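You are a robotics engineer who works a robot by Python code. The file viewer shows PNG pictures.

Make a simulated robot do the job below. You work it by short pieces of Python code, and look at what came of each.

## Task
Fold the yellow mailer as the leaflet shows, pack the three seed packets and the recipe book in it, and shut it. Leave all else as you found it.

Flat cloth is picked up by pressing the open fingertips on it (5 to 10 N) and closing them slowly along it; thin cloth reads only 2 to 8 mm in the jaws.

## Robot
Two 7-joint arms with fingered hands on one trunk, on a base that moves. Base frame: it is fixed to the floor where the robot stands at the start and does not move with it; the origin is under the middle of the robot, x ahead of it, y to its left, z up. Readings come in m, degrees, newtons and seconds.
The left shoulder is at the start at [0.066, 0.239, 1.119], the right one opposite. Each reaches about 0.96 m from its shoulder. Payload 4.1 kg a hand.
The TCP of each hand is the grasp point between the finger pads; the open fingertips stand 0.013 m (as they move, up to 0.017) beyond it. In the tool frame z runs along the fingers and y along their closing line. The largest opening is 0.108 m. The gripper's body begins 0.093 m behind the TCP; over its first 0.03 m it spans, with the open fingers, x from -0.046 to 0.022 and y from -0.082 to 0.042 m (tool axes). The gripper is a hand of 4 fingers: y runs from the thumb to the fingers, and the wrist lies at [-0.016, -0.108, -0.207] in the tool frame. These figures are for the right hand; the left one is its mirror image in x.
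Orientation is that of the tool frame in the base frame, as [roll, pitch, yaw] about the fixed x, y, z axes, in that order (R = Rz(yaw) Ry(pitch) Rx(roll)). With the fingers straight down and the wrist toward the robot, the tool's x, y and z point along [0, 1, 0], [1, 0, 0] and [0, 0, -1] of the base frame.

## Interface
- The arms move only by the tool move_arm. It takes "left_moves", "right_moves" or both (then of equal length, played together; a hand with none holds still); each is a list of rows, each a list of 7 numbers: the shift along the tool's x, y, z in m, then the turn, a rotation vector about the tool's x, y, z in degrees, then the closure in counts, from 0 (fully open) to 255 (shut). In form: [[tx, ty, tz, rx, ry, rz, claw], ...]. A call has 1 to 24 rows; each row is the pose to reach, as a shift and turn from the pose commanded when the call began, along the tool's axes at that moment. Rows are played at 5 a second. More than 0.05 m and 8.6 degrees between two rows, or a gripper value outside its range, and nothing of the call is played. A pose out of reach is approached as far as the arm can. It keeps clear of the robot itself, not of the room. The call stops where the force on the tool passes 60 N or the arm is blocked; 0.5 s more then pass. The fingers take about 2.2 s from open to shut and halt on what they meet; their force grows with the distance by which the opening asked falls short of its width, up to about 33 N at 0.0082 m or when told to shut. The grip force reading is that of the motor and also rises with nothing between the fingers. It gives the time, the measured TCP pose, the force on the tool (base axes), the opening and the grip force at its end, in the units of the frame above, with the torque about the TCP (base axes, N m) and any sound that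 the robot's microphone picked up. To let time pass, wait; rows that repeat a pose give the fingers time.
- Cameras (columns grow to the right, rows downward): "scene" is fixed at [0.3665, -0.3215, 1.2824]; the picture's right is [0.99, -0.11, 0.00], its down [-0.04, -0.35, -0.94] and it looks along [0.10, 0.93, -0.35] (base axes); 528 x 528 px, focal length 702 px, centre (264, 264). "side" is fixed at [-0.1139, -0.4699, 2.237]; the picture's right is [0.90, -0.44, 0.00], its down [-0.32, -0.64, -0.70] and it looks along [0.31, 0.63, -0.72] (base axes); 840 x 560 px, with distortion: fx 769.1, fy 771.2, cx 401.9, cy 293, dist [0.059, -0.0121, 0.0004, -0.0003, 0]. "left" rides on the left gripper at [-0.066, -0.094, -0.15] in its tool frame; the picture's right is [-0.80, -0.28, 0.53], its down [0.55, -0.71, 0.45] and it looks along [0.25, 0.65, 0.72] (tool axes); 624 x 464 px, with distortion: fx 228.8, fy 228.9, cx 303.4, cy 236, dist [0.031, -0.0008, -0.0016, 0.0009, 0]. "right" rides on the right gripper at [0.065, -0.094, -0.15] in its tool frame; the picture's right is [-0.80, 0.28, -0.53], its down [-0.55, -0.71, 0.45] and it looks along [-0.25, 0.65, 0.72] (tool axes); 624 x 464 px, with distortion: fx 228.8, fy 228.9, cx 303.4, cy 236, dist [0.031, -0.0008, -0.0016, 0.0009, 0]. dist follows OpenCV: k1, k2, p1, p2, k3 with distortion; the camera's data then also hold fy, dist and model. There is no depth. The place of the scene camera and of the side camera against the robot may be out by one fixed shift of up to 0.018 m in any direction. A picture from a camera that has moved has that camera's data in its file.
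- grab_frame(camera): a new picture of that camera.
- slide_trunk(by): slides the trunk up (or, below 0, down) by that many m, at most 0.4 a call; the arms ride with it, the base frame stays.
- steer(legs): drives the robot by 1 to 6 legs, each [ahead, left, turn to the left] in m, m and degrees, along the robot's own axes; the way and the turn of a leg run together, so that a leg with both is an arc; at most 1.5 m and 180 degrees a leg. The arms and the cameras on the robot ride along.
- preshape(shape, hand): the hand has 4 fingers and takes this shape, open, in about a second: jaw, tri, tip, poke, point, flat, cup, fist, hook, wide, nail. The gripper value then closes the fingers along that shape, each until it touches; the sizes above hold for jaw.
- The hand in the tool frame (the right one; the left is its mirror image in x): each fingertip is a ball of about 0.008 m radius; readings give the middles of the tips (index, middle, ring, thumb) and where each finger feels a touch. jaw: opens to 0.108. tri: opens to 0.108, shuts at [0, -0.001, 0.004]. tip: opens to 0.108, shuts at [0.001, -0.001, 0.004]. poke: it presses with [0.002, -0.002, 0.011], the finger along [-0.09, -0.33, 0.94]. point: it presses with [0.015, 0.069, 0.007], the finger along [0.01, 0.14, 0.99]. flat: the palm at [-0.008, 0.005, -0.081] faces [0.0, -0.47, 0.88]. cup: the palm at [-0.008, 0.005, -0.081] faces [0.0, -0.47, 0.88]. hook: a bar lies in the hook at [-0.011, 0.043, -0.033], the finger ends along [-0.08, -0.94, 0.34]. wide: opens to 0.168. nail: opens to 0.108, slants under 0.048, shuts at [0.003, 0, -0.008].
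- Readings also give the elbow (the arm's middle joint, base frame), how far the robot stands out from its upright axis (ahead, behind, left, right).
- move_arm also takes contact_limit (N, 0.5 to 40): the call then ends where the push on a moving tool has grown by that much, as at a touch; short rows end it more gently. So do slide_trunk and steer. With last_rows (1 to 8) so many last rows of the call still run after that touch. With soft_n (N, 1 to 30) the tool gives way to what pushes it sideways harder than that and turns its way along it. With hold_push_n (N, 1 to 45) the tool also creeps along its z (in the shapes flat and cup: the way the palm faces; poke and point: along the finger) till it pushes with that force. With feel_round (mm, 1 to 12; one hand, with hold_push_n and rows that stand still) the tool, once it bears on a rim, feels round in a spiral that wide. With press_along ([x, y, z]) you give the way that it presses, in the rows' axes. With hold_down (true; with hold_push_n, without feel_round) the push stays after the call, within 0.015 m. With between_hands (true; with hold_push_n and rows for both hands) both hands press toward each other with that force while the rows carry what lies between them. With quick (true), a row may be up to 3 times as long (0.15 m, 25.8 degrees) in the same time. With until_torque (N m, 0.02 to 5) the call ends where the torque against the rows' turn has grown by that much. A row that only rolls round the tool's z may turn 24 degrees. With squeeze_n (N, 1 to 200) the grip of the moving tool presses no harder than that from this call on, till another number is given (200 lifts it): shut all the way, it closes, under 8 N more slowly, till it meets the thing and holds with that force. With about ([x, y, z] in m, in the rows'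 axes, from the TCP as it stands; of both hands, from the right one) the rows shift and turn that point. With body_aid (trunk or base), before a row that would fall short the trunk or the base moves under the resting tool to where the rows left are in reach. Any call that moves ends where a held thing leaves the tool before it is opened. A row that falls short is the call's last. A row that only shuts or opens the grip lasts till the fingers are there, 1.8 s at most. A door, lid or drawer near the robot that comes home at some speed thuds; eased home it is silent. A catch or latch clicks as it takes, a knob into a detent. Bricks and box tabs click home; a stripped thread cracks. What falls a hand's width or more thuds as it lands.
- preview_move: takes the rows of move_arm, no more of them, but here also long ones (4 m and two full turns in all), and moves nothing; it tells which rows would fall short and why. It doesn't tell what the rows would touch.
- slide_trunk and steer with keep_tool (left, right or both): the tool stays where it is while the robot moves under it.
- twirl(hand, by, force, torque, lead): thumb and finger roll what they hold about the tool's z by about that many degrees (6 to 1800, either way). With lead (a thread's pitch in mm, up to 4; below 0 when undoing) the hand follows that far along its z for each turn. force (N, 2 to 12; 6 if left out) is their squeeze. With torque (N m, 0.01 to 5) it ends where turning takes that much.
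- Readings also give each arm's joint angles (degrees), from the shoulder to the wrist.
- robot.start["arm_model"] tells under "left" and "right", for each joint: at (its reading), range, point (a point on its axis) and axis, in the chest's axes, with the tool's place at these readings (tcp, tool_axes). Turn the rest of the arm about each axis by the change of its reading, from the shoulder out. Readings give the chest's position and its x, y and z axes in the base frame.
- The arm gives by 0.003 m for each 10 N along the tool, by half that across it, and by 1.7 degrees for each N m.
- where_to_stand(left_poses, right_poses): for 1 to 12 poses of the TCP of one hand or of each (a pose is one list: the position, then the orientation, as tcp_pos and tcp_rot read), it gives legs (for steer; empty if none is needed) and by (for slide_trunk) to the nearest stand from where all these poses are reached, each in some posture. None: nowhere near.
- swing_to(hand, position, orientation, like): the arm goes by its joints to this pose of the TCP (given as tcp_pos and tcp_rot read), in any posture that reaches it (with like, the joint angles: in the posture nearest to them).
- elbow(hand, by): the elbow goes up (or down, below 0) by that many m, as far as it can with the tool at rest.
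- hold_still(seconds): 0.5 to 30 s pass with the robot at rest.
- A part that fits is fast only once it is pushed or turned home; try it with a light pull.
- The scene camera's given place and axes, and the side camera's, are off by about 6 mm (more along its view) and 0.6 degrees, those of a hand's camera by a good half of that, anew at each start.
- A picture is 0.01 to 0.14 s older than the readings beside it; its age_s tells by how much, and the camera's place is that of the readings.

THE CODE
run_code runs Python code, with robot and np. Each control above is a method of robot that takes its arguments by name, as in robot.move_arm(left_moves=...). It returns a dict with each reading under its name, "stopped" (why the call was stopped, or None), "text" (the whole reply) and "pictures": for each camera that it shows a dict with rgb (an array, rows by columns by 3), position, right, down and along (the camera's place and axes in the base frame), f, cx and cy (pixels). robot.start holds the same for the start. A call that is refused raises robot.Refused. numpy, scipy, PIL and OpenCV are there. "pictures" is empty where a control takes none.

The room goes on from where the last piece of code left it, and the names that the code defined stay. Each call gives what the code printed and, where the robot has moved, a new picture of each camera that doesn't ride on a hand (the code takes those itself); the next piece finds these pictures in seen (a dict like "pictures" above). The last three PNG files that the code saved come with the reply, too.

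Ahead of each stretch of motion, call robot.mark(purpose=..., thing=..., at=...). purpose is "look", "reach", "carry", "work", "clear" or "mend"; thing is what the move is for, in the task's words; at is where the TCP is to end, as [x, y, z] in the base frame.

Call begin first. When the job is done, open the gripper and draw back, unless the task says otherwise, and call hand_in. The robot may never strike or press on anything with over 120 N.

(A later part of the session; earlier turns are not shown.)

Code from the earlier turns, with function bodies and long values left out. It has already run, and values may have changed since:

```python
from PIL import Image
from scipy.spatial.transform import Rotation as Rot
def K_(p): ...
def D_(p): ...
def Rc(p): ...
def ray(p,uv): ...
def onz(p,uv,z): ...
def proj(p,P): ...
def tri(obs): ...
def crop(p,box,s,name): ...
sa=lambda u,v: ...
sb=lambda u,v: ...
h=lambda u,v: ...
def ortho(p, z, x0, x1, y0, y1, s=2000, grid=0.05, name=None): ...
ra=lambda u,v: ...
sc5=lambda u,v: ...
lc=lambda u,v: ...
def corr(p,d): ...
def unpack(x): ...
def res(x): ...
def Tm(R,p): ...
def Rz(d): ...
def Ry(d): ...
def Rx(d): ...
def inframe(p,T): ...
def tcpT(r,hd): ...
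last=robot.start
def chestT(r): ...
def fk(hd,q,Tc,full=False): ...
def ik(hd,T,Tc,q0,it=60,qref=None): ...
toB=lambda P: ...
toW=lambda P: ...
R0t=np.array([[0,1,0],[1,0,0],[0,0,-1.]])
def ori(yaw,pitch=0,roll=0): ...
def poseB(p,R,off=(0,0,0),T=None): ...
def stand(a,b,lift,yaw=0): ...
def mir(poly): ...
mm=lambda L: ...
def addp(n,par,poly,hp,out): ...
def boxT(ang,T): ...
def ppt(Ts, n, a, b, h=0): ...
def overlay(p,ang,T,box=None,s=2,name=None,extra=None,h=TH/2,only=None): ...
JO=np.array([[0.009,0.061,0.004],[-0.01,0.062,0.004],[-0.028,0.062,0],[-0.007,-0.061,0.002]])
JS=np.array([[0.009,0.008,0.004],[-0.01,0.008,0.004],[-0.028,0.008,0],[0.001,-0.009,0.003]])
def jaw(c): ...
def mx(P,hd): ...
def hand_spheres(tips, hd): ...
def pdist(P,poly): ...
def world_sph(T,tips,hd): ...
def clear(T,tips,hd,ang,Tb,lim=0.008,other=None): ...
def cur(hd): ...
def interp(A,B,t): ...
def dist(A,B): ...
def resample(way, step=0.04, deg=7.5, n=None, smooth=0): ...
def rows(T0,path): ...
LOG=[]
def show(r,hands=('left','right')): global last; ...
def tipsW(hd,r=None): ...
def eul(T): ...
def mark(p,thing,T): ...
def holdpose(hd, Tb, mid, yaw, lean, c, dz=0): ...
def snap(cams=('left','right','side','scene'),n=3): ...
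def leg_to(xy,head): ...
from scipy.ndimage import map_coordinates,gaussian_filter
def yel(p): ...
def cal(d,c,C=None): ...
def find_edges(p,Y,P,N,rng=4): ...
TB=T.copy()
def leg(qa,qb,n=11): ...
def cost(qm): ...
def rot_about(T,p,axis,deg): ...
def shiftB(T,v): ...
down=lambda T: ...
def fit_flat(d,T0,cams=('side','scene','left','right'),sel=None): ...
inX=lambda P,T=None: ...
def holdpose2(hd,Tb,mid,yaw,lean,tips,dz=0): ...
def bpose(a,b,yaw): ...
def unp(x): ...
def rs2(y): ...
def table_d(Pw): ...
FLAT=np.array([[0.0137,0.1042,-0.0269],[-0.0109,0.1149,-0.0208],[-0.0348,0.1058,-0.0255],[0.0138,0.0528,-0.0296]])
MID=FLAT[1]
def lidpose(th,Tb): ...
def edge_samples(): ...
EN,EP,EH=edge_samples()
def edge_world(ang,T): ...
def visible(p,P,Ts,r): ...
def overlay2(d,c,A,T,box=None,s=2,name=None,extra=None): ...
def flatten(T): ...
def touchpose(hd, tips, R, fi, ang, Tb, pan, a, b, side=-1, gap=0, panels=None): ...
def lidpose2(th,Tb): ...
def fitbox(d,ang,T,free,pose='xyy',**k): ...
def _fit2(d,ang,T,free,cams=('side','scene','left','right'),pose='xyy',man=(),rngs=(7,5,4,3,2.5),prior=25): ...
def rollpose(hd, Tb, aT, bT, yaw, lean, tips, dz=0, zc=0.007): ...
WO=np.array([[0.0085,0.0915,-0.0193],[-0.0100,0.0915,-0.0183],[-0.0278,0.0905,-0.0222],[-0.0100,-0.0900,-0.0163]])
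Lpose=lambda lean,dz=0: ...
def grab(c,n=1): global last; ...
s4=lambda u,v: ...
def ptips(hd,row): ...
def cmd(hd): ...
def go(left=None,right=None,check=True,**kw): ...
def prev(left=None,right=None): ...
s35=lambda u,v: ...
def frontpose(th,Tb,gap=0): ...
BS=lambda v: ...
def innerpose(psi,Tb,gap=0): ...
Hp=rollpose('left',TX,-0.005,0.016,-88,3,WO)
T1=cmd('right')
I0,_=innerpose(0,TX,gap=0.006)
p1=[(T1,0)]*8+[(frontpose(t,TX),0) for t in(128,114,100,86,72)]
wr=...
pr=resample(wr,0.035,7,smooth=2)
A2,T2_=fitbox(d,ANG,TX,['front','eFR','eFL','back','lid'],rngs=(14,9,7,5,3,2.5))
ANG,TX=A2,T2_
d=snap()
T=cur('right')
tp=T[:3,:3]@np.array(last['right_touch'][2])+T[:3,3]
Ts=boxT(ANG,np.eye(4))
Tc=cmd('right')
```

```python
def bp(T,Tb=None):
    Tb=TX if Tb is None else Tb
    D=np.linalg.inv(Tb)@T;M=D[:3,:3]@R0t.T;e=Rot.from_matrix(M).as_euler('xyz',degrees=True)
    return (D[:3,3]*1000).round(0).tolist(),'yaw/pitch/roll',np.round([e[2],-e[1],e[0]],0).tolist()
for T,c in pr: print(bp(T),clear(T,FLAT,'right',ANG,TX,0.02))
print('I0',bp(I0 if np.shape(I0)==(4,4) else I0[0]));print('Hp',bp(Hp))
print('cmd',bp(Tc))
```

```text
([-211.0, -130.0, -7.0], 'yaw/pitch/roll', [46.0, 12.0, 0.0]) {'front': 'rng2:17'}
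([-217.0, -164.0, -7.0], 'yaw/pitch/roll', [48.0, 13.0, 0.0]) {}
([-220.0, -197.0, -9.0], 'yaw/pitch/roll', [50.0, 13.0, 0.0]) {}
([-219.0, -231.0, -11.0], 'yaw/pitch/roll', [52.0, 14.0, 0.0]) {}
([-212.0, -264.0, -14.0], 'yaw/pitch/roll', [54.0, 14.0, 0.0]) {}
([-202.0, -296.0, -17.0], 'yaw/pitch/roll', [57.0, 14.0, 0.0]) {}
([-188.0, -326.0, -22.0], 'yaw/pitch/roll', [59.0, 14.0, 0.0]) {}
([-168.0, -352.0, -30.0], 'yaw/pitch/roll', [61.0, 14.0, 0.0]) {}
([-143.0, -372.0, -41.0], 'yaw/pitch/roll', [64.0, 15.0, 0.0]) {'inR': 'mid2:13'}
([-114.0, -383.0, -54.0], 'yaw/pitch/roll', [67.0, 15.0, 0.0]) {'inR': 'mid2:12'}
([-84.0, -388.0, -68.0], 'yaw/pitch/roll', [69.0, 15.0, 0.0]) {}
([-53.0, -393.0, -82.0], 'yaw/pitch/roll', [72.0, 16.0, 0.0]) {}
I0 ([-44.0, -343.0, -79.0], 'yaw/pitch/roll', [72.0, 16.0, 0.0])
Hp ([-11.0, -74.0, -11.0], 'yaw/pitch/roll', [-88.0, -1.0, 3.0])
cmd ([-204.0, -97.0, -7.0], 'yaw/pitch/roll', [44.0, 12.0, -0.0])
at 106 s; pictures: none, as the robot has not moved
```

```python
def shX(T,v,Tb=None): return Tm(np.eye(3),(TX if Tb is None else Tb)[:3,:3]@np.array(v,float))@T
def chk(path,tips,hd,ang,lim=0.008,other=None,Tb=None):
    for i,(T,c) in enumerate(path):
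        tp=tips(c) if callable(tips) else tips
        print(i,bp(T,Tb)[0],bp(T,Tb)[2],round(c),clear(T,tp,hd,ang,TX if Tb is None else Tb,lim,other))
L1=shX(Tc,[-0.003,0,0.010]);L2=shX(Tc,[-0.008,0,0.021])
way=[(L2,0),(shX(pr[0][0],[-0.018,0.01,0.024]),0),(shX(pr[2][0],[-0.008,0,0.016]),0),(shX(pr[5][0],[0,-0.004,0.004]),0),(shX(pr[7][0],[0,-0.008,0]),0),(shX(pr[9][0],[0,-0.008,-0.002]),0),(pr[11][0],0)]
p1=[(L1,0),(L2,0)]+resample(way,0.036,7,smooth=2)
chk(p1,FLAT,'right',ANG,0.02)
mark('reach','mailer: under the right inner wall',p1[-1][0])
r=go(right=p1)
d=snap();A2,T2_=fitbox(d,ANG,TX,['front','eFR','eFL','back','lid','eBR'])
overlay2(d,'right',A2,T2_,None,2,'a.png');overlay2(d,'scene',A2,T2_,None,2,'b.png');
```

```text
0 [-207.0, -97.0, 3.0] [44.0, 12.0, -0.0] 0 {'front': 'rng2:9'}
1 [-212.0, -97.0, 14.0] [44.0, 12.0, -0.0] 0 {'front': 'rng2:10'}
2 [-227.0, -128.0, 15.0] [47.0, 12.0, 0.0] 0 {}
3 [-229.0, -162.0, 12.0] [48.0, 13.0, 0.0] 0 {}
4 [-226.0, -196.0, 7.0] [50.0, 13.0, 0.0] 0 {}
5 [-220.0, -229.0, 1.0] [52.0, 14.0, 0.0] 0 {}
6 [-211.0, -262.0, -6.0] [54.0, 14.0, 0.0] 0 {}
7 [-201.0, -294.0, -13.0] [56.0, 14.0, 0.0] 0 {}
8 [-188.0, -325.0, -20.0] [58.0, 14.0, 0.0] 0 {}
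9 [-170.0, -353.0, -29.0] [61.0, 14.0, 0.0] 0 {}
10 [-145.0, -373.0, -41.0] [64.0, 15.0, 0.0] 0 {'inR': 'mid2:15'}
11 [-116.0, -386.0, -55.0] [66.0, 15.0, 0.0] 0 {'inR': 'mid2:16'}
12 [-85.0, -392.0, -68.0] [69.0, 15.0, 0.0] 0 {}
13 [-53.0, -393.0, -82.0] [72.0, 16.0, -0.0] 0 {}
t 110.4 stopped: None {'left_still pressing with': 25, "right joints allow a turn about the tool's z of": [30.0, -140.0], 'stops so far': '1, the hardest at 62 N'}
  left B [-60.9 -98.  -12.3] F [-1.4  2.8 24.4] M [ 0.02 -0.08  0.09] w 0.1678 g 0.0 q [ 41  26 -51  96  58 -62 -29] elb [-0.33  0.25  0.18] {'left_touch': [[-0.0111, 0.0935, -0.0136], [0.0043, 0.097, -0.011], None, [0.0101, -0.0915, -0.0114]]}
  right B [-144.3 -489.1  -81.1] F [ 0.3 -0.4  0.2] M [0.   0.01 0.  ] w 0.1039 g 0.2 q [ 12  56 -23  86 109 -57 -77] elb [-0.51 -0.65  0.22] {}
box [-73.8 -98.1   0. ] rpy [ 0.   0.  -2.7] {'front': (66.7, 66), 'eFR': (-1.1, 67), 'eFL': (-4.8, 67), 'back': (83.0, 0), 'lid': (21.1, 0), 'eBR': (-18.0, 93)} res 0.5
at 110 s; pictures: scene, side, a.png, b.png
```

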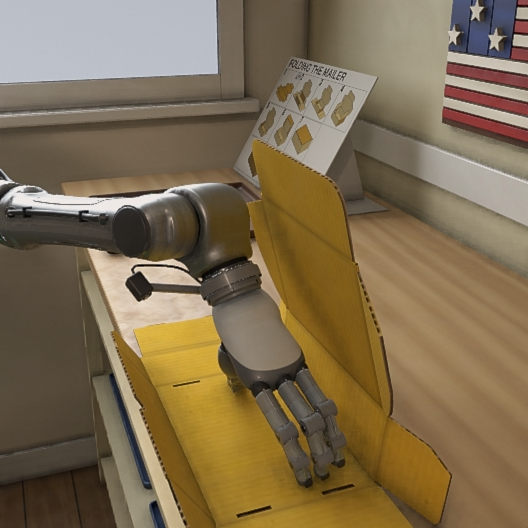

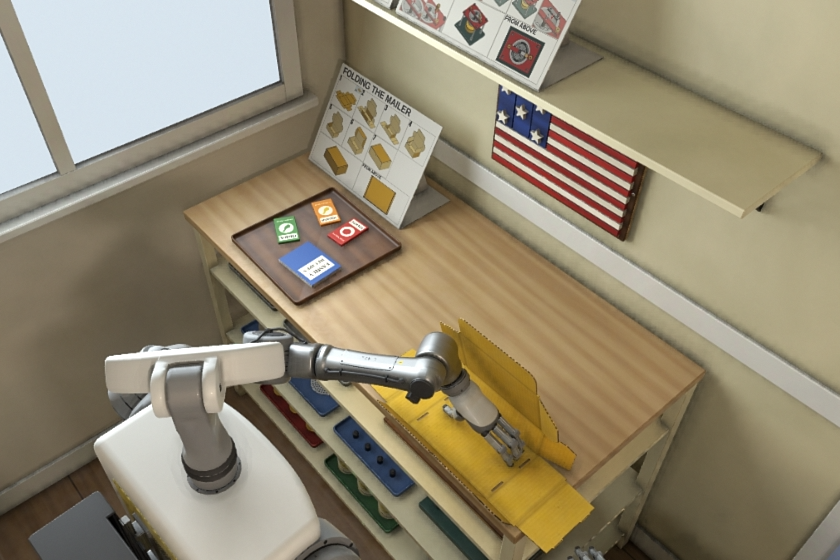

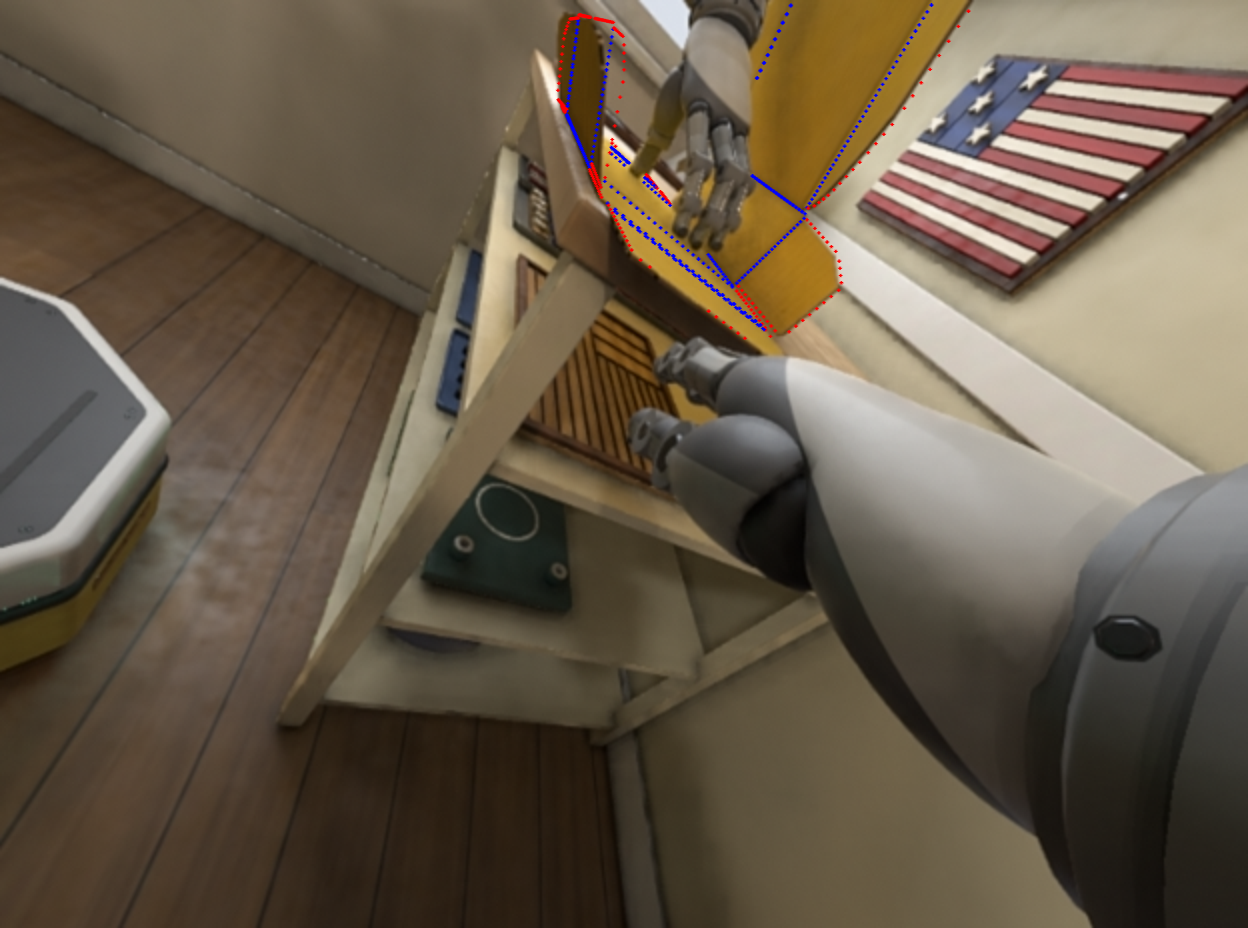

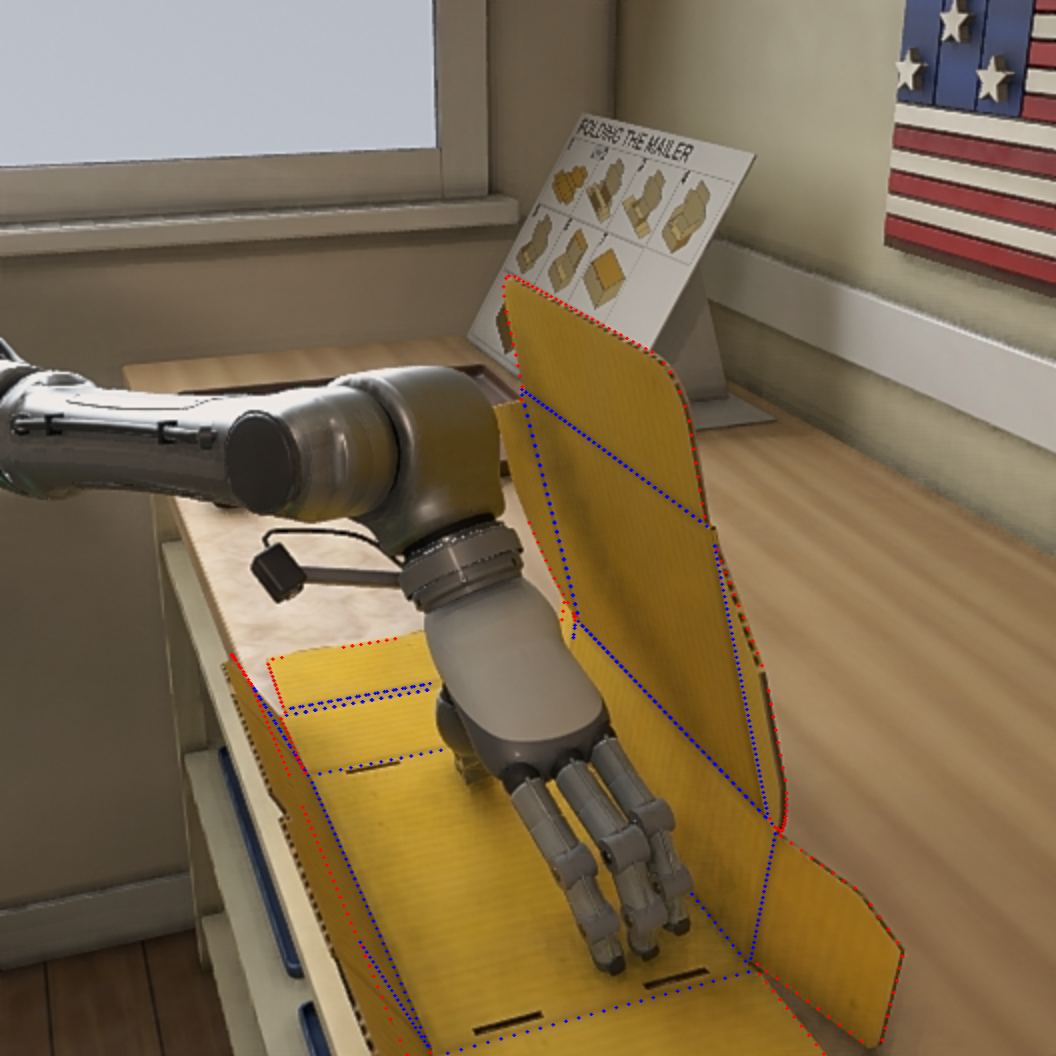

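```python
A0=dict(A2);A0.update(front=59,eFR=0,eFL=0)
A2,T2_=fitbox(d,A0,T2_,['front','eFR','eFL','back','lid','eBR'])
overlay2(d,'right',A2,T2_,(240,0,460,200),4,'a.png');overlay2(d,'scene',A2,T2_,None,2,'b.png');overlay2(d,'left',A2,T2_,None,2,'c.png');
```

```text
box [-73.6 -98.1   0. ] rpy [ 0.   0.  -2.7] {'front': (56.5, 120), 'eFR': (-0.3, 96), 'eFL': (-0.7, 83), 'back': (83.1, 0), 'lid': (21.1, 0), 'eBR': (-17.9, 93)} res 0.51
at 110 s; pictures: a.png, b.png, c.png
```

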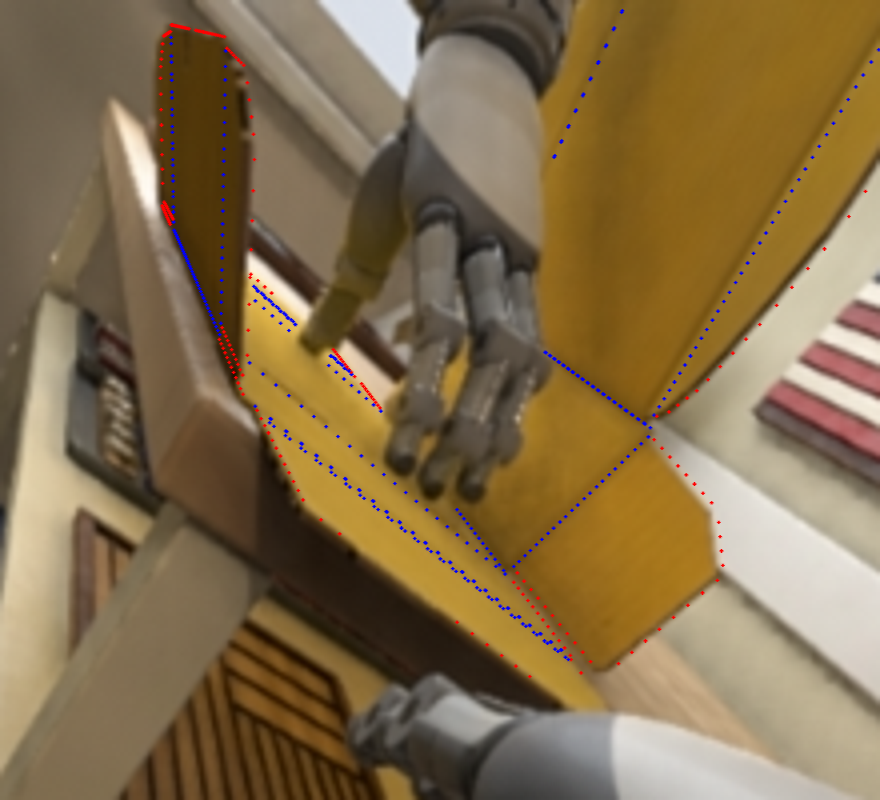

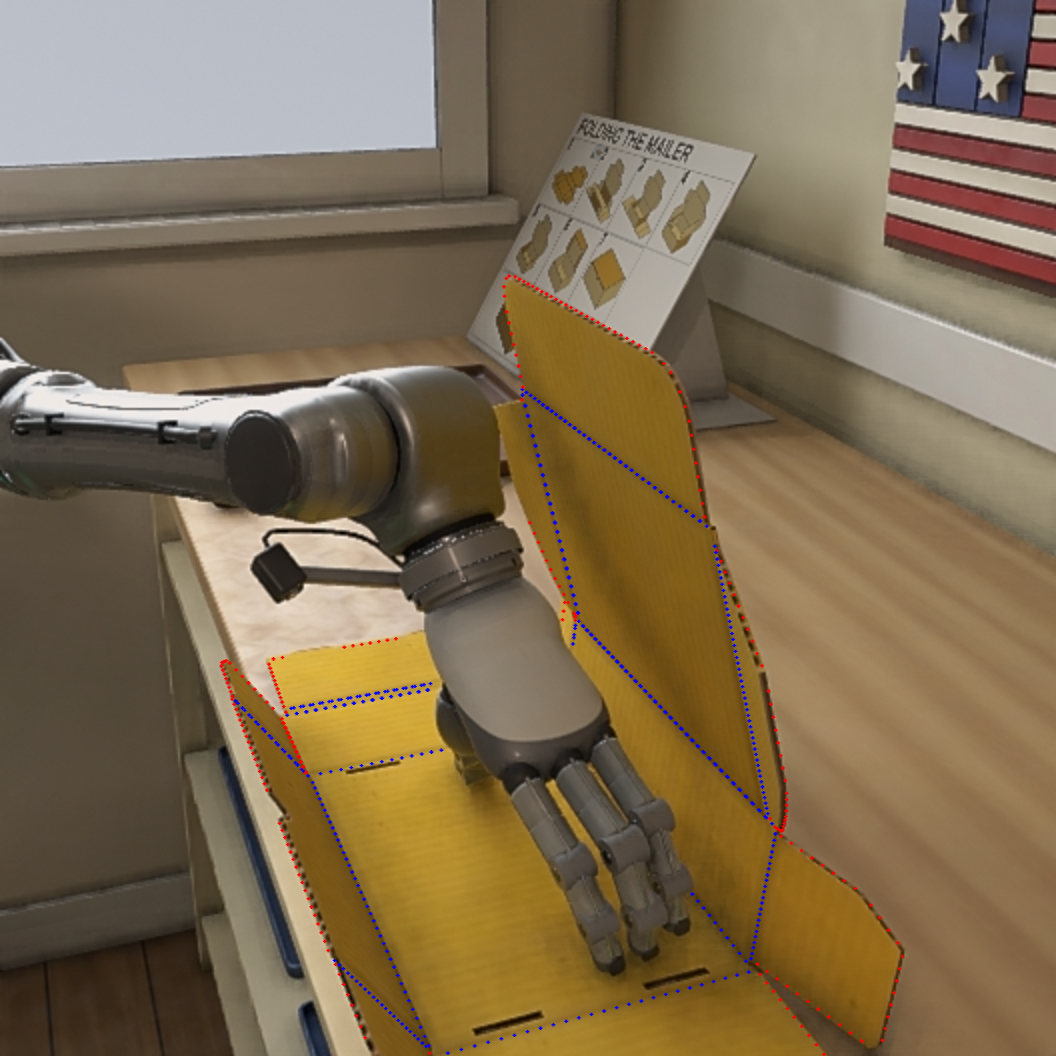

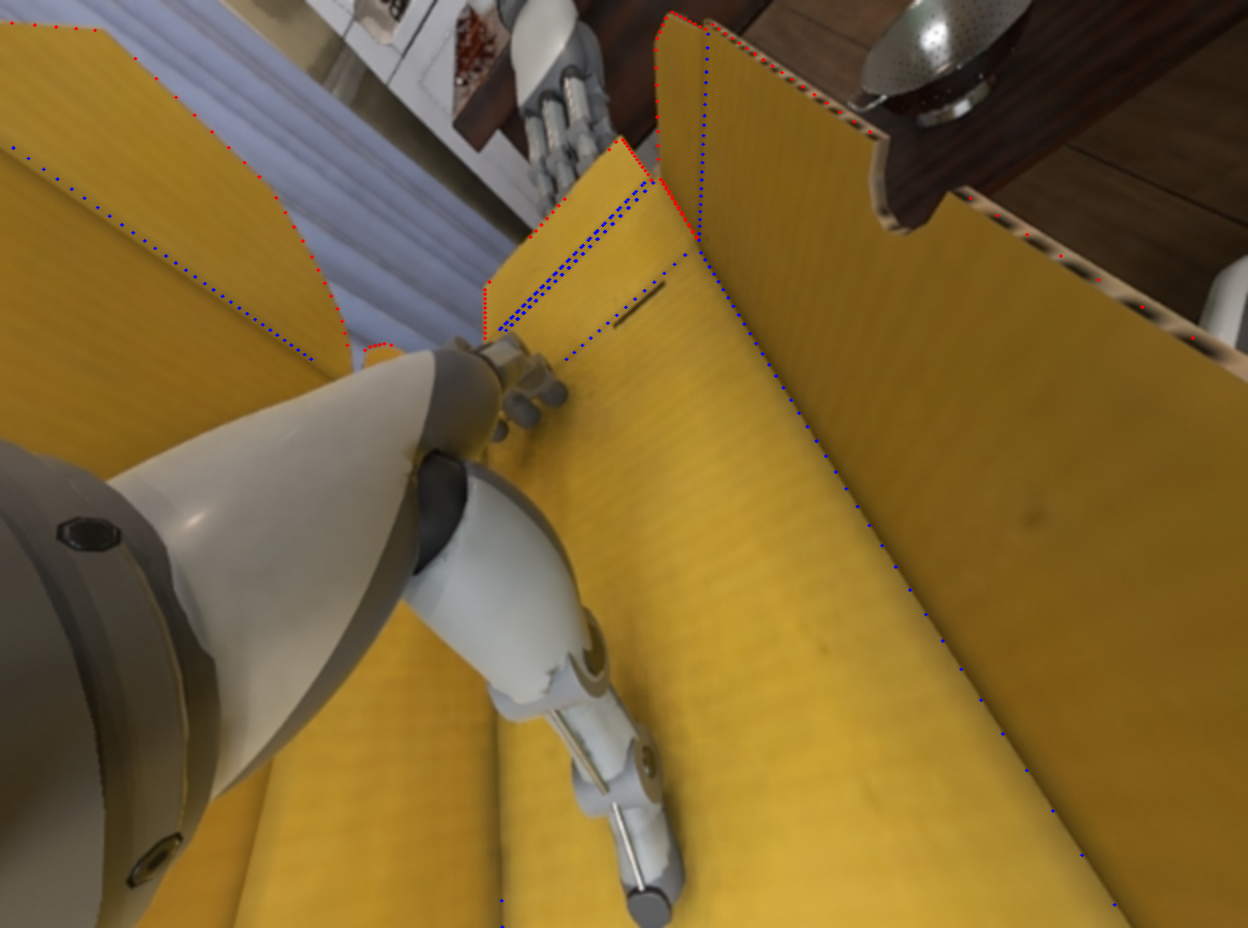

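```python
ANG,TX=A2,T2_
for i,r in enumerate(LOG):
    if 'left_tcp_pos' in r: print(i,r.get('t'),(toB(r['left_tcp_pos'])[0]*1000).round(0),(np.array(r['left_wrist_force'])@TB[:3,:3]).round(0),r.get('left_shape'),'|',(toB(r['right_tcp_pos'])[0]*1000).round(0),(np.array(r['right_wrist_force'])@TB[:3,:3]).round(0),r.get('right_shape'))
TN=shiftB(TX,[-0.043,-0.034,0])
print(clear(cur('right'),FLAT,'right',ANG,TN,0.04))
print({k:[j['range'] for j in robot.start['arm_model'][k]['joints']] if 'joints' in robot.start['arm_model'][k] else robot.start['arm_model'][k] for k in ('left','right')})
```

```text
0 2.3 [ 19. 117. 299.] [-0. -0.  1.] jaw | [  -4. -299.  309.] [-0.  1. -1.] jaw
1 4.3 [-133.  401.  301.] [ 0. -1.  0.] jaw | [-32.  -1. 310.] [-1. -0.  0.] jaw
2 5.2 [-132.  401.  301.] [ 0.  1. -0.] jaw | [-31.  -2. 310.] [-1. -0. -0.] flat
3 8.9 [-132.  401.  301.] [-0. -0.  0.] jaw | [ 146. -292.  102.] [ 0. -0.  0.] flat
4 11.3 [-133.  400.  300.] [ 1. -0. -1.] jaw | [ 116. -468.   27.] [-1. -1. -0.] flat
5 14.9 [-29.  21.  26.] [0. 0. 1.] jaw | [ 116. -471.   27.] [0. 0. 0.] flat
6 16.4 [-30.  21.  14.] [0. 0. 0.] jaw | [ 116. -471.   27.] [-1. -1.  0.] flat
7 19.9 [ -80. -160.   12.] [0. 1. 4.] jaw | [ 116. -471.   27.] [ 0. -1.  1.] flat
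8 21.5 [-42. -66.  30.] [1. 0. 0.] jaw | [ 116. -471.   27.] [ 0. -1.  0.] flat
9 22.4 [-42. -66.  30.] [-0. -1. -0.] wide | [ 116. -471.   27.] [ 1. -0. -0.] flat
10 23.5 [-41. -76.  -5.] [0. 0. 0.] wide | [ 116. -471.   27.] [ 0.  1. -0.] flat
11 24.8 [-41. -74. -10.] [1. 2. 8.] wide | [ 116. -471.   27.] [-0. -1.  0.] flat
12 27.2 [ -75. -166.   -9.] [2. 5. 9.] wide | [ 116. -471.   27.] [-1. -0. -1.] flat
13 30.0 [ -74. -205.  -11.] [ 1.  5. 13.] wide | [ 115. -471.   27.] [ 0. -0.  0.] flat
14 32.3 [ -74. -206.  -11.] [ 1.  4. 11.] wide | [ 146. -423.  -73.] [-0.  1.  0.] flat
15 35.1 [ -74. -205.   -7.] [-1.  5. 12.] wide | [ 125. -366.   14.] [ 2. -3. -2.] flat
16 36.4 [ -74. -205.  -11.] [ 0.  3. 18.] wide | [ 125. -366.   13.] [ 2. -1. -3.] flat
17 39.4 [ -74. -205.  -11.] [-1.  3. 21.] wide | [  60. -362.   49.] [2. 1. 1.] flat
18 41.6 [ -74. -205.  -11.] [ 0.  3. 20.] wide | [ 102. -360.   38.] [ 1.  0. -0.] flat
19 44.1 [ -74. -207.  -12.] [-2.  4. 22.] wide | [  84. -498.    6.] [-0.  0. -1.] flat
20 49.2 [ -91. -117.  -11.] [ 1. -3. 11.] wide | [  84. -497.    5.] [ 0. -0. -0.] flat
21 51.8 [-92. 205.   1.] [ 0. -0.  3.] wide | [ 115. -380.  -27.] [-0.  0.  1.] flat
22 53.5 [-90. 204.  -4.] [-3.  5. 22.] wide | [ 115. -380.  -25.] [0. 1. 1.] flat
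23 58.0 [-91. 202.  -3.] [-5.  1. 24.] wide | [ -12. -271.   77.] [1. 0. 1.] flat
24 60.9 [-91. 201.  -3.] [-2. -0. 23.] wide | [ -65. -277.   39.] [-3. -5. 21.] flat
25 65.0 [-91. 202.  -3.] [-2. -0. 23.] wide | [ -67. -274.   38.] [-7.  3. 18.] flat
26 70.9 [-89. 200.  -4.] [-2. -3. 23.] wide | [  99. -279.   34.] [-0.  0. -1.] flat
27 73.9 [-70. -85.  -8.] [-1. 12. 18.] wide | [  77. -245.   -5.] [ 2. -1.  2.] flat
28 75.5 [-67. -85. -10.] [ 4. 17. 12.] wide | [  75. -245.   -1.] [2. 1. 3.] flat
29 81.1 [-93.   4.  -7.] [ 1. -3.  6.] wide | [  75. -244.   -5.] [1. 0. 0.] flat
30 86.3 [-97. 112.  -8.] [-1. -2.  8.] wide | [  75. -244.   -5.] [-1. -0. -1.] flat
31 89.4 [ -67. -108.   14.] [ 1. -0. -1.] wide | [-123. -424.   30.] [ 0. -1. -1.] flat
32 91.9 [ -66. -107.   14.] [-1.  1.  1.] wide | [-213. -424.   31.] [0. 0. 0.] flat
33 95.8 [-60. -97.  -7.] [0. 0. 0.] wide | [-289. -188.  -90.] [0. 0. 0.] flat
34 97.5 [-61. -98. -12.] [-2.  4. 26.] wide | [-290. -186.  -88.] [ 0. -0.  0.] flat
35 101.6 [-61. -98. -12.] [-1.  2. 26.] wide | [-229. -187.   46.] [-2.  1.  1.] flat
36 103.0 [-61. -98. -13.] [-2.  2. 24.] wide | [-215. -187.   44.] [-3.  0.  3.] flat
37 106.4 [-61. -98. -13.] [-1.  2. 25.] wide | [-284. -185.    1.] [-3. -3. 12.] flat
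38 106.4 [-61. -98. -13.] [-1.  2. 25.] wide | [-284. -185.    1.] [-3. -3. 12.] flat
39 110.4 [-61. -98. -12.] [-1.  3. 24.] wide | [-144. -489.  -81.] [ 0. -0.  0.] flat
{'inR': 'idx2:13'}
{'left': {'at': [-9.77, 73.89, 32.71, 134.79, 73.27, -86.42, 32.54], 'range': [[-66.0, 170.0], [-23.0, 147.0], [-147.0, 147.0], [2.0, 144.0], [-164.0, 164.0], [-115.0, 115.0], [-172.0, 172.0]], 'point': [[0.0664, 0.1631, 0.0009], [0.0627, 0.2366, 0.0013], [0.0521, 0.3468, -0.0294], [0.0559, 0.6099, -0.0893], [0.1486, 0.5788, -0.0384], [0.3352, 0.5128, 0.0859], [0.3686, 0.5129, 0.0422]], 'axis': [[0.001, -0.9547, -0.2977], [0.986, 0.0505, -0.1588], [0.0923, -0.959, 0.2679], [0.416, -0.2073, -0.8854], [-0.7071, 0.5385, -0.4583], [-0.4278, -0.8418, -0.329], [-0.606, -0.0029, 0.7954]], 'slides': [False, False, False, False, False, False, False], 'tcp': [0.4445, 0.4973, -0.1205], 'tool_axes': [[0.0, 1.0, 0.0037], [1.0, 0.0, 0.0053], [0.0053, 0.0037, -1.0]]}, 'right': {'at': [93.39, 25.65, -61.67, 97.8, -120.37, 99.71, -94.97], 'range': [[-66.0, 170.0], [-23.0, 147.0], [-147.0, 147.0], [2.0, 144.0], [-164.0, 164.0], [-115.0, 115.0], [-172.0, 172.0]], 'point': [[0.0664, -0.1682, 0.0001], [0.088, -0.235, 0.0221], [0.2014, -0.2492, 0.0338], [0.4691, -0.2516, 0.0677], [0.4968, -0.1477, 0.0918], [0.4374, 0.0784, 0.095], [0.4708, 0.0786, 0.0512]], 'axis': [[-0.0009, -0.956, 0.2933], [0.0622, -0.2928, -0.9541], [0.9871, -0.1236, 0.1023], [-0.1249, -0.1923, 0.9734], [-0.0343, 0.9813, 0.1894], [-0.7924, 0.0888, -0.6036], [0.6062, 0.0028, -0.7953]], 'slides': [False, False, False, False, False, False, False], 'tcp': [0.5468, 0.0953, -0.1113], 'tool_axes': [[0.0001, 1.0, 0.0037], [1.0, -0.0001, 0.0054], [0.0054, 0.0037, -1.0]]}}
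at 110 s; pictures: none, as the robot has not moved
```

```python
H0=cmd('left');v=np.array([-0.043,-0.034,0]);ss=np.r_[0.04,0.1,np.linspace(0.175,0.925,11),0.975,1]
p=[(shiftB(H0,v*s+[0,0,0.003*min(1,s*5)]),0) for s in ss]
mark('work','mailer: slide to the corner',p[-1][0])
r=go(left=p,hold_push_n=13,press_along=down(H0))
d=snap();A2,T2_=fitbox(d,ANG,shiftB(TX,v),['front','eFR','eFL','back','lid','eBR'])
overlay2(d,'right',A2,T2_,None,2,'a.png');overlay2(d,'scene',A2,T2_,None,2,'b.png');print(inX(tipsW('left'),T2_)*1000)
```

```text
t 113.8 stopped: None {"left joints allow a turn about the tool's z of": [190.0, -90.0], 'stops so far': '1, the hardest at 62 N'}
  left B [-101.8 -131.4  -11.7] F [ 3.3  2.8 12. ] M [0.18 0.06 0.01] w 0.168 g 0.0 q [ 38  24 -53 102  51 -64 -22] elb [-0.34  0.24  0.16] {'left_touch': [[-0.0103, 0.0931, -0.0139], [0.0053, 0.0954, -0.0107], None, [0.0098, -0.0908, -0.0115]]}
  right B [-143.8 -489.   -82.1] F [-0.4  0.7  0.3] M [-0.02 -0.02  0.01] w 0.1039 g 0.1 q [ 12  56 -23  86 110 -57 -77] elb [-0.5  -0.65  0.22] {}
box [-105.1 -119.1    0. ] rpy [0.  0.  0.6] {'front': (54.8, 0), 'eFR': (-10.9, 27), 'eFL': (-4.7, 11), 'back': (85.0, 0), 'lid': (21.1, 0), 'eBR': (-28.9, 78)} res 0.82
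[[  -2.00756104 -105.28898669    6.9599774 ]
 [  16.83225597 -103.70116478    8.97743033]
 [  33.79425186 -102.85976616   14.55531021]
 [   5.67526724   79.17845734    6.39762135]]
at 114 s; pictures: scene, side, a.png, b.png
```

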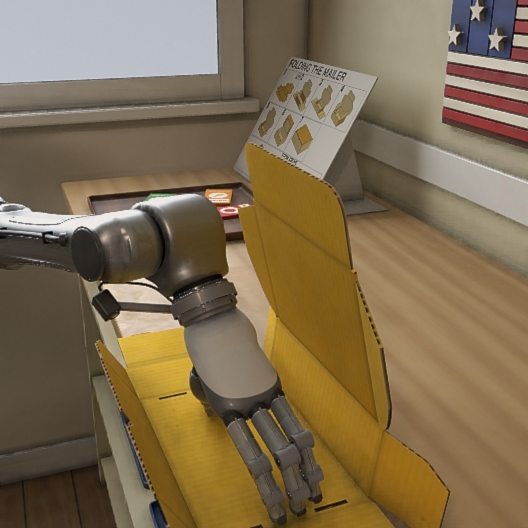

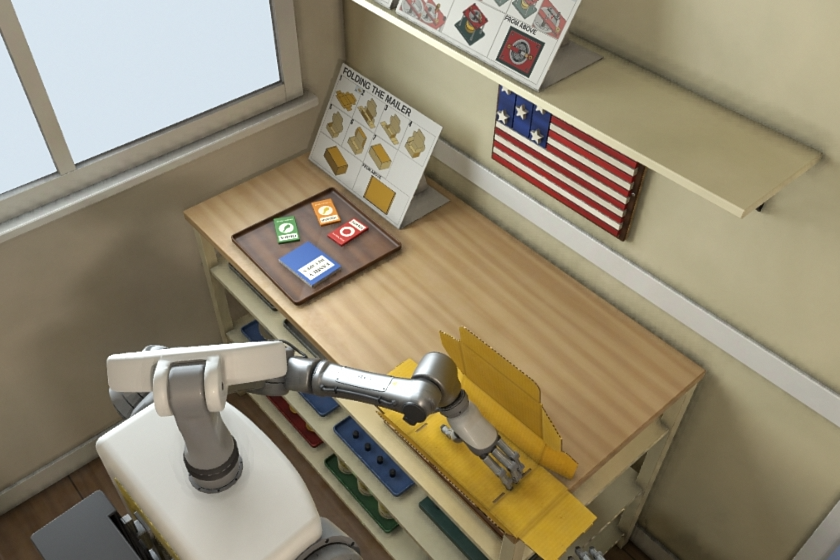

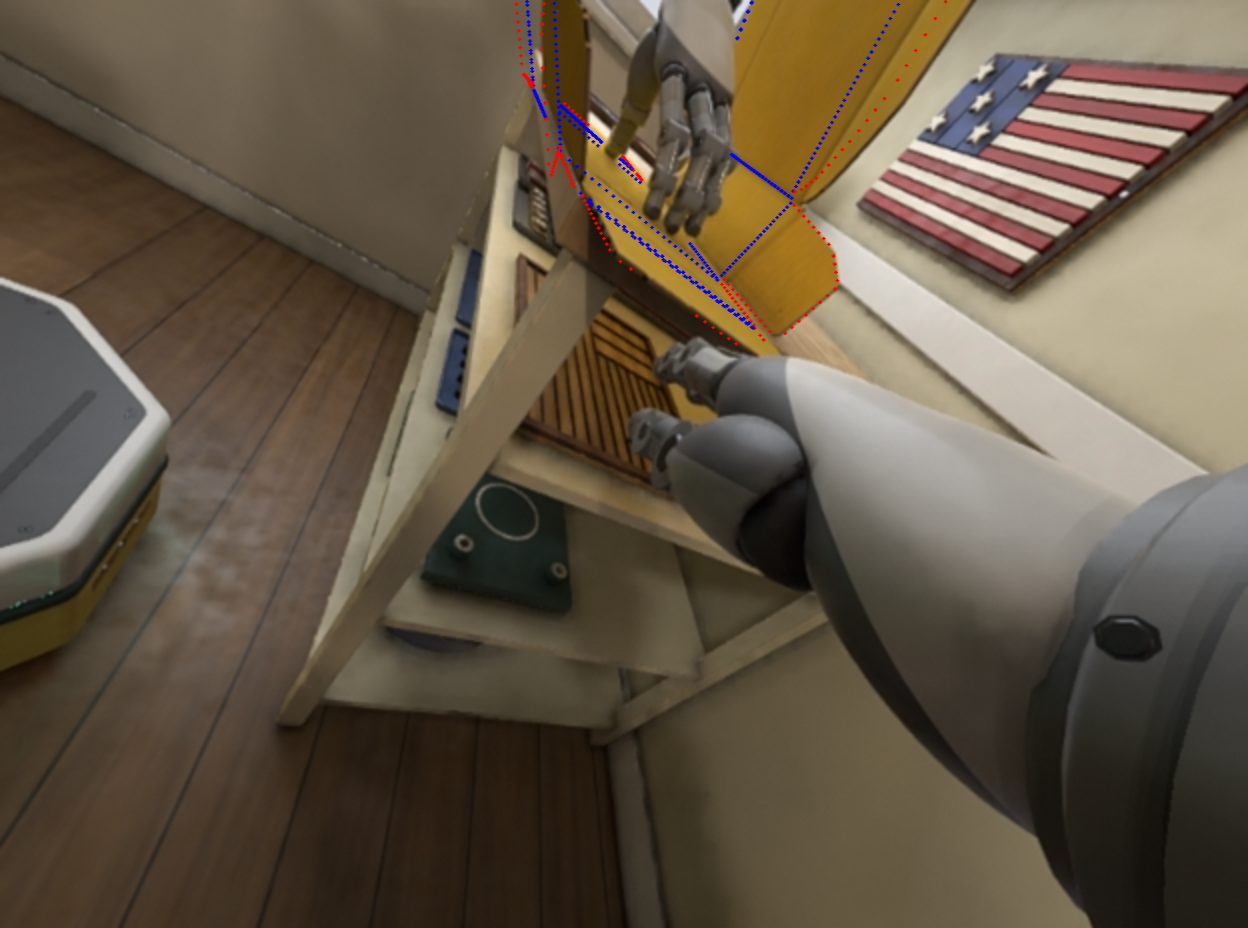

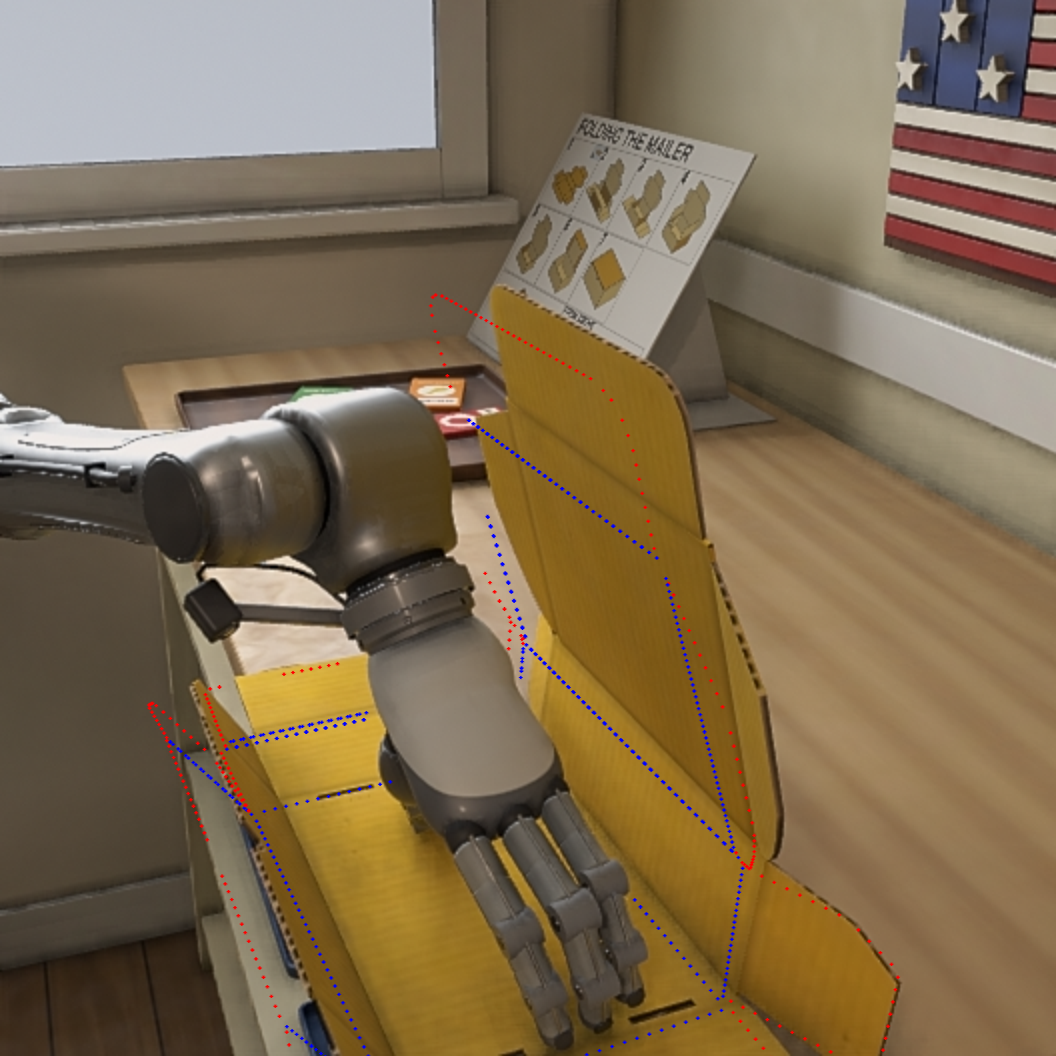

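```python
import io,contextlib,time
def score(d,A,T,cams=('side','scene','left','right')):
    P,U,Ts=edge_world(A,T);tot=0;n=0
    for c in cams:
        if c not in d: continue
        p=cal(d,c);key='_g'+c
        if key not in d:
            a=np.log(d[c]['rgb'].astype(float)+25);yl=gaussian_filter((a[...,0]+a[...,1])/2-a[...,2],1.0);d[key]=np.gradient(yl)
        gy,gx=d[key];H,W=gx.shape;cc=(P-p['position'])@Rc(p).T;uv=proj(p,P);tv=proj(p,P+U*.001)-uv;tv/=np.linalg.norm(tv,axis=1,keepdims=True)+1e-12
        ok=~EH&(cc[:,2]>.03)&(np.hypot(cc[:,0],cc[:,1])<2*cc[:,2])&(uv[:,0]>2)&(uv[:,0]<W-3)&(uv[:,1]>2)&(uv[:,1]<H-3)
        co=[uv[ok,1],uv[ok,0]];g=np.abs(-tv[ok,1]*map_coordinates(gx,co,order=1)+tv[ok,0]*map_coordinates(gy,co,order=1));tot+=np.minimum(g,0.15).sum();n+=ok.sum()
    return tot
def findpose(d,A,T,ra=(-.02,.02),rb=(-.02,.02),ry=(-4,4),st=0.005):
    res=[]
    for a in np.arange(ra[0],ra[1]+1e-9,st):
        for b in np.arange(rb[0],rb[1]+1e-9,st):
            for y in np.arange(ry[0],ry[1]+1e-9,1.5):
                Tq=T@Tm(Rz(y),[a,b,0]);res.append((score(d,A,Tq),a,b,y,Tq))
    res.sort(key=lambda x:-x[0]);print([(round(x[0],1),round(x[1]*1000),round(x[2]*1000),x[3]) for x in res[:4]]);return res[0][4]
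t=time.time();Tg=findpose(d,ANG,TX,(-.045,0),(-.04,0),(-3,6));print(time.time()-t)
A2,T2_=fitbox(d,ANG,Tg,['front','eFR','eFL','back','lid','eBR'])
overlay2(d,'right',A2,T2_,None,2,'a.png');overlay2(d,'scene',A2,T2_,None,2,'b.png');print(inX(tipsW('left'),T2_)*1000)
```

```text
[(np.float64(80.0), -15, -20, np.float64(1.5)), (np.float64(77.8), -15, -15, np.float64(1.5)), (np.float64(77.1), -15, -20, np.float64(0.0)), (np.float64(75.6), -15, -15, np.float64(0.0))]
7.442877531051636
box [ -92.9 -116.     0. ] rpy [ 0.   0.  -1.4] {'front': (57.9, 70), 'eFR': (-0.2, 83), 'eFL': (0.4, 76), 'back': (81.8, 0), 'lid': (20.8, 0), 'eBR': (-18.3, 80)} res 0.54
[[ -10.42863226 -108.71503227    6.9599774 ]
 [   8.34558267 -106.48148411    8.97743033]
 [  25.26870337 -105.05837414   14.55531021]
 [  -9.08203081   75.90742145    6.39762135]]
at 114 s; pictures: a.png, b.png
```

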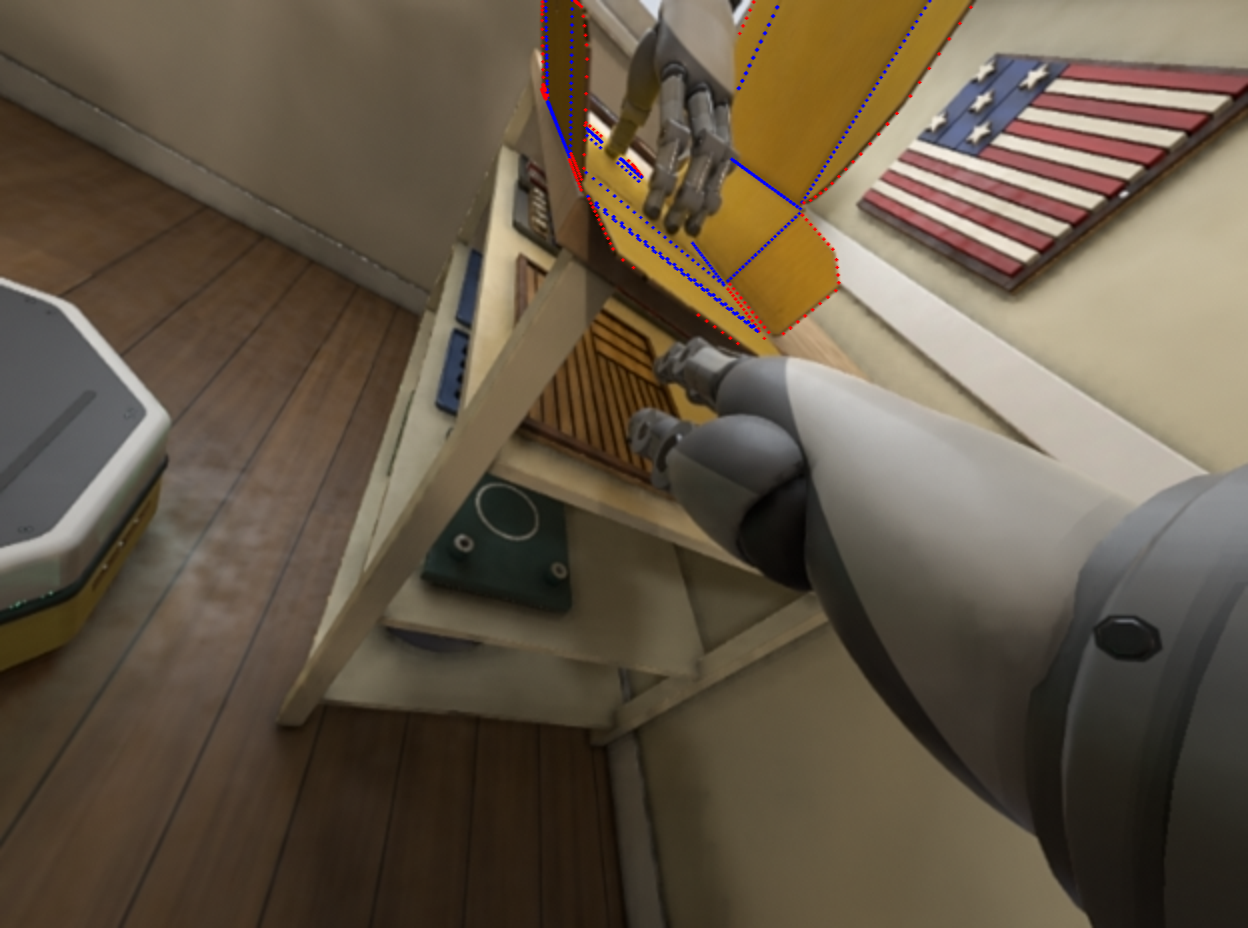

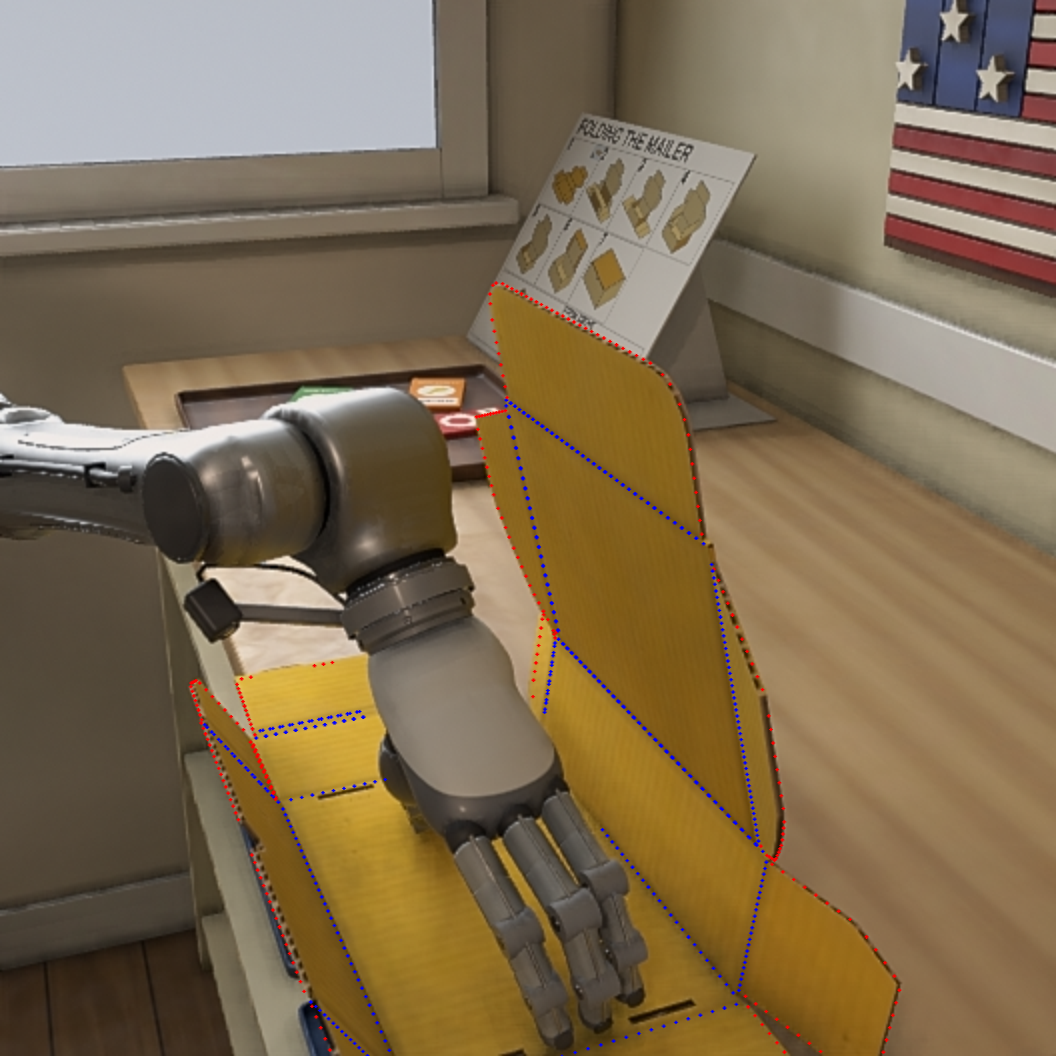

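```python
ANG,TX=A2,T2_
print(clear(cur('right'),FLAT,'right',ANG,shiftB(TX,[0,-0.036,0]),0.04))
H0=cmd('left');v=np.array([0,-0.036,0]);ss=np.linspace(0.1,1,10)
p=[(shiftB(H0,v*s),0) for s in ss]
mark('work','mailer: slide to the corner',p[-1][0])
r=go(left=p,hold_push_n=10,press_along=down(H0))
d=snap();Tg=findpose(d,ANG,TX,(-.01,.01),(-.04,0),(-3,3))
A2,T2_=fitbox(d,ANG,Tg,['front','eFR','eFL','back','lid','eBR'])
overlay2(d,'right',A2,T2_,None,2,'a.png');overlay2(d,'scene',A2,T2_,None,2,'b.png');print(inX(tipsW('left'),T2_)*1000)
```

```text
{'inR': 'idx2:7'}
t 116.2 stopped: None {"left joints allow a turn about the tool's z of": [180.0, -80.0], 'stops so far': '1, the hardest at 62 N'}
  left B [-103.  -166.6  -11.9] F [-0.5  3.9  8.4] M [ 0.09  0.   -0.01] w 0.1679 g 0.0 q [ 40  20 -55 100  49 -64 -20] elb [-0.33  0.21  0.16] {'left_touch': [[-0.01, 0.093, -0.014], [0.0051, 0.0968, -0.0116], None, [0.0098, -0.0901, -0.0103]]}
  right B [-143.9 -489.1  -82.1] F [-0.4  0.2 -0.5] M [ 0.03 -0.01  0.02] w 0.1039 g 0.1 q [ 12  56 -23  86 109 -57 -77] elb [-0.5  -0.65  0.22] {}
[(np.float64(84.2), 0, -25, np.float64(0.0)), (np.float64(80.5), 0, -20, np.float64(0.0)), (np.float64(74.0), 0, -25, np.float64(1.5)), (np.float64(72.8), 0, -30, np.float64(0.0))]
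box [ -93.3 -139.6    0. ] rpy [ 0.   0.  -0.8] {'front': (57.6, 59), 'eFR': (0.6, 85), 'eFL': (0.8, 75), 'back': (81.3, 0), 'lid': (20.6, 0), 'eBR': (-18.1, 69)} res 0.49
[[ -11.01181973 -120.25408567    6.40401969]
 [   6.65993607 -120.02418085    9.00328704]
 [  23.71047572 -116.95404069   13.9936114 ]
 [  -8.97921216   64.34767495    6.49613099]]
at 116 s; pictures: scene, side, a.png, b.png
```

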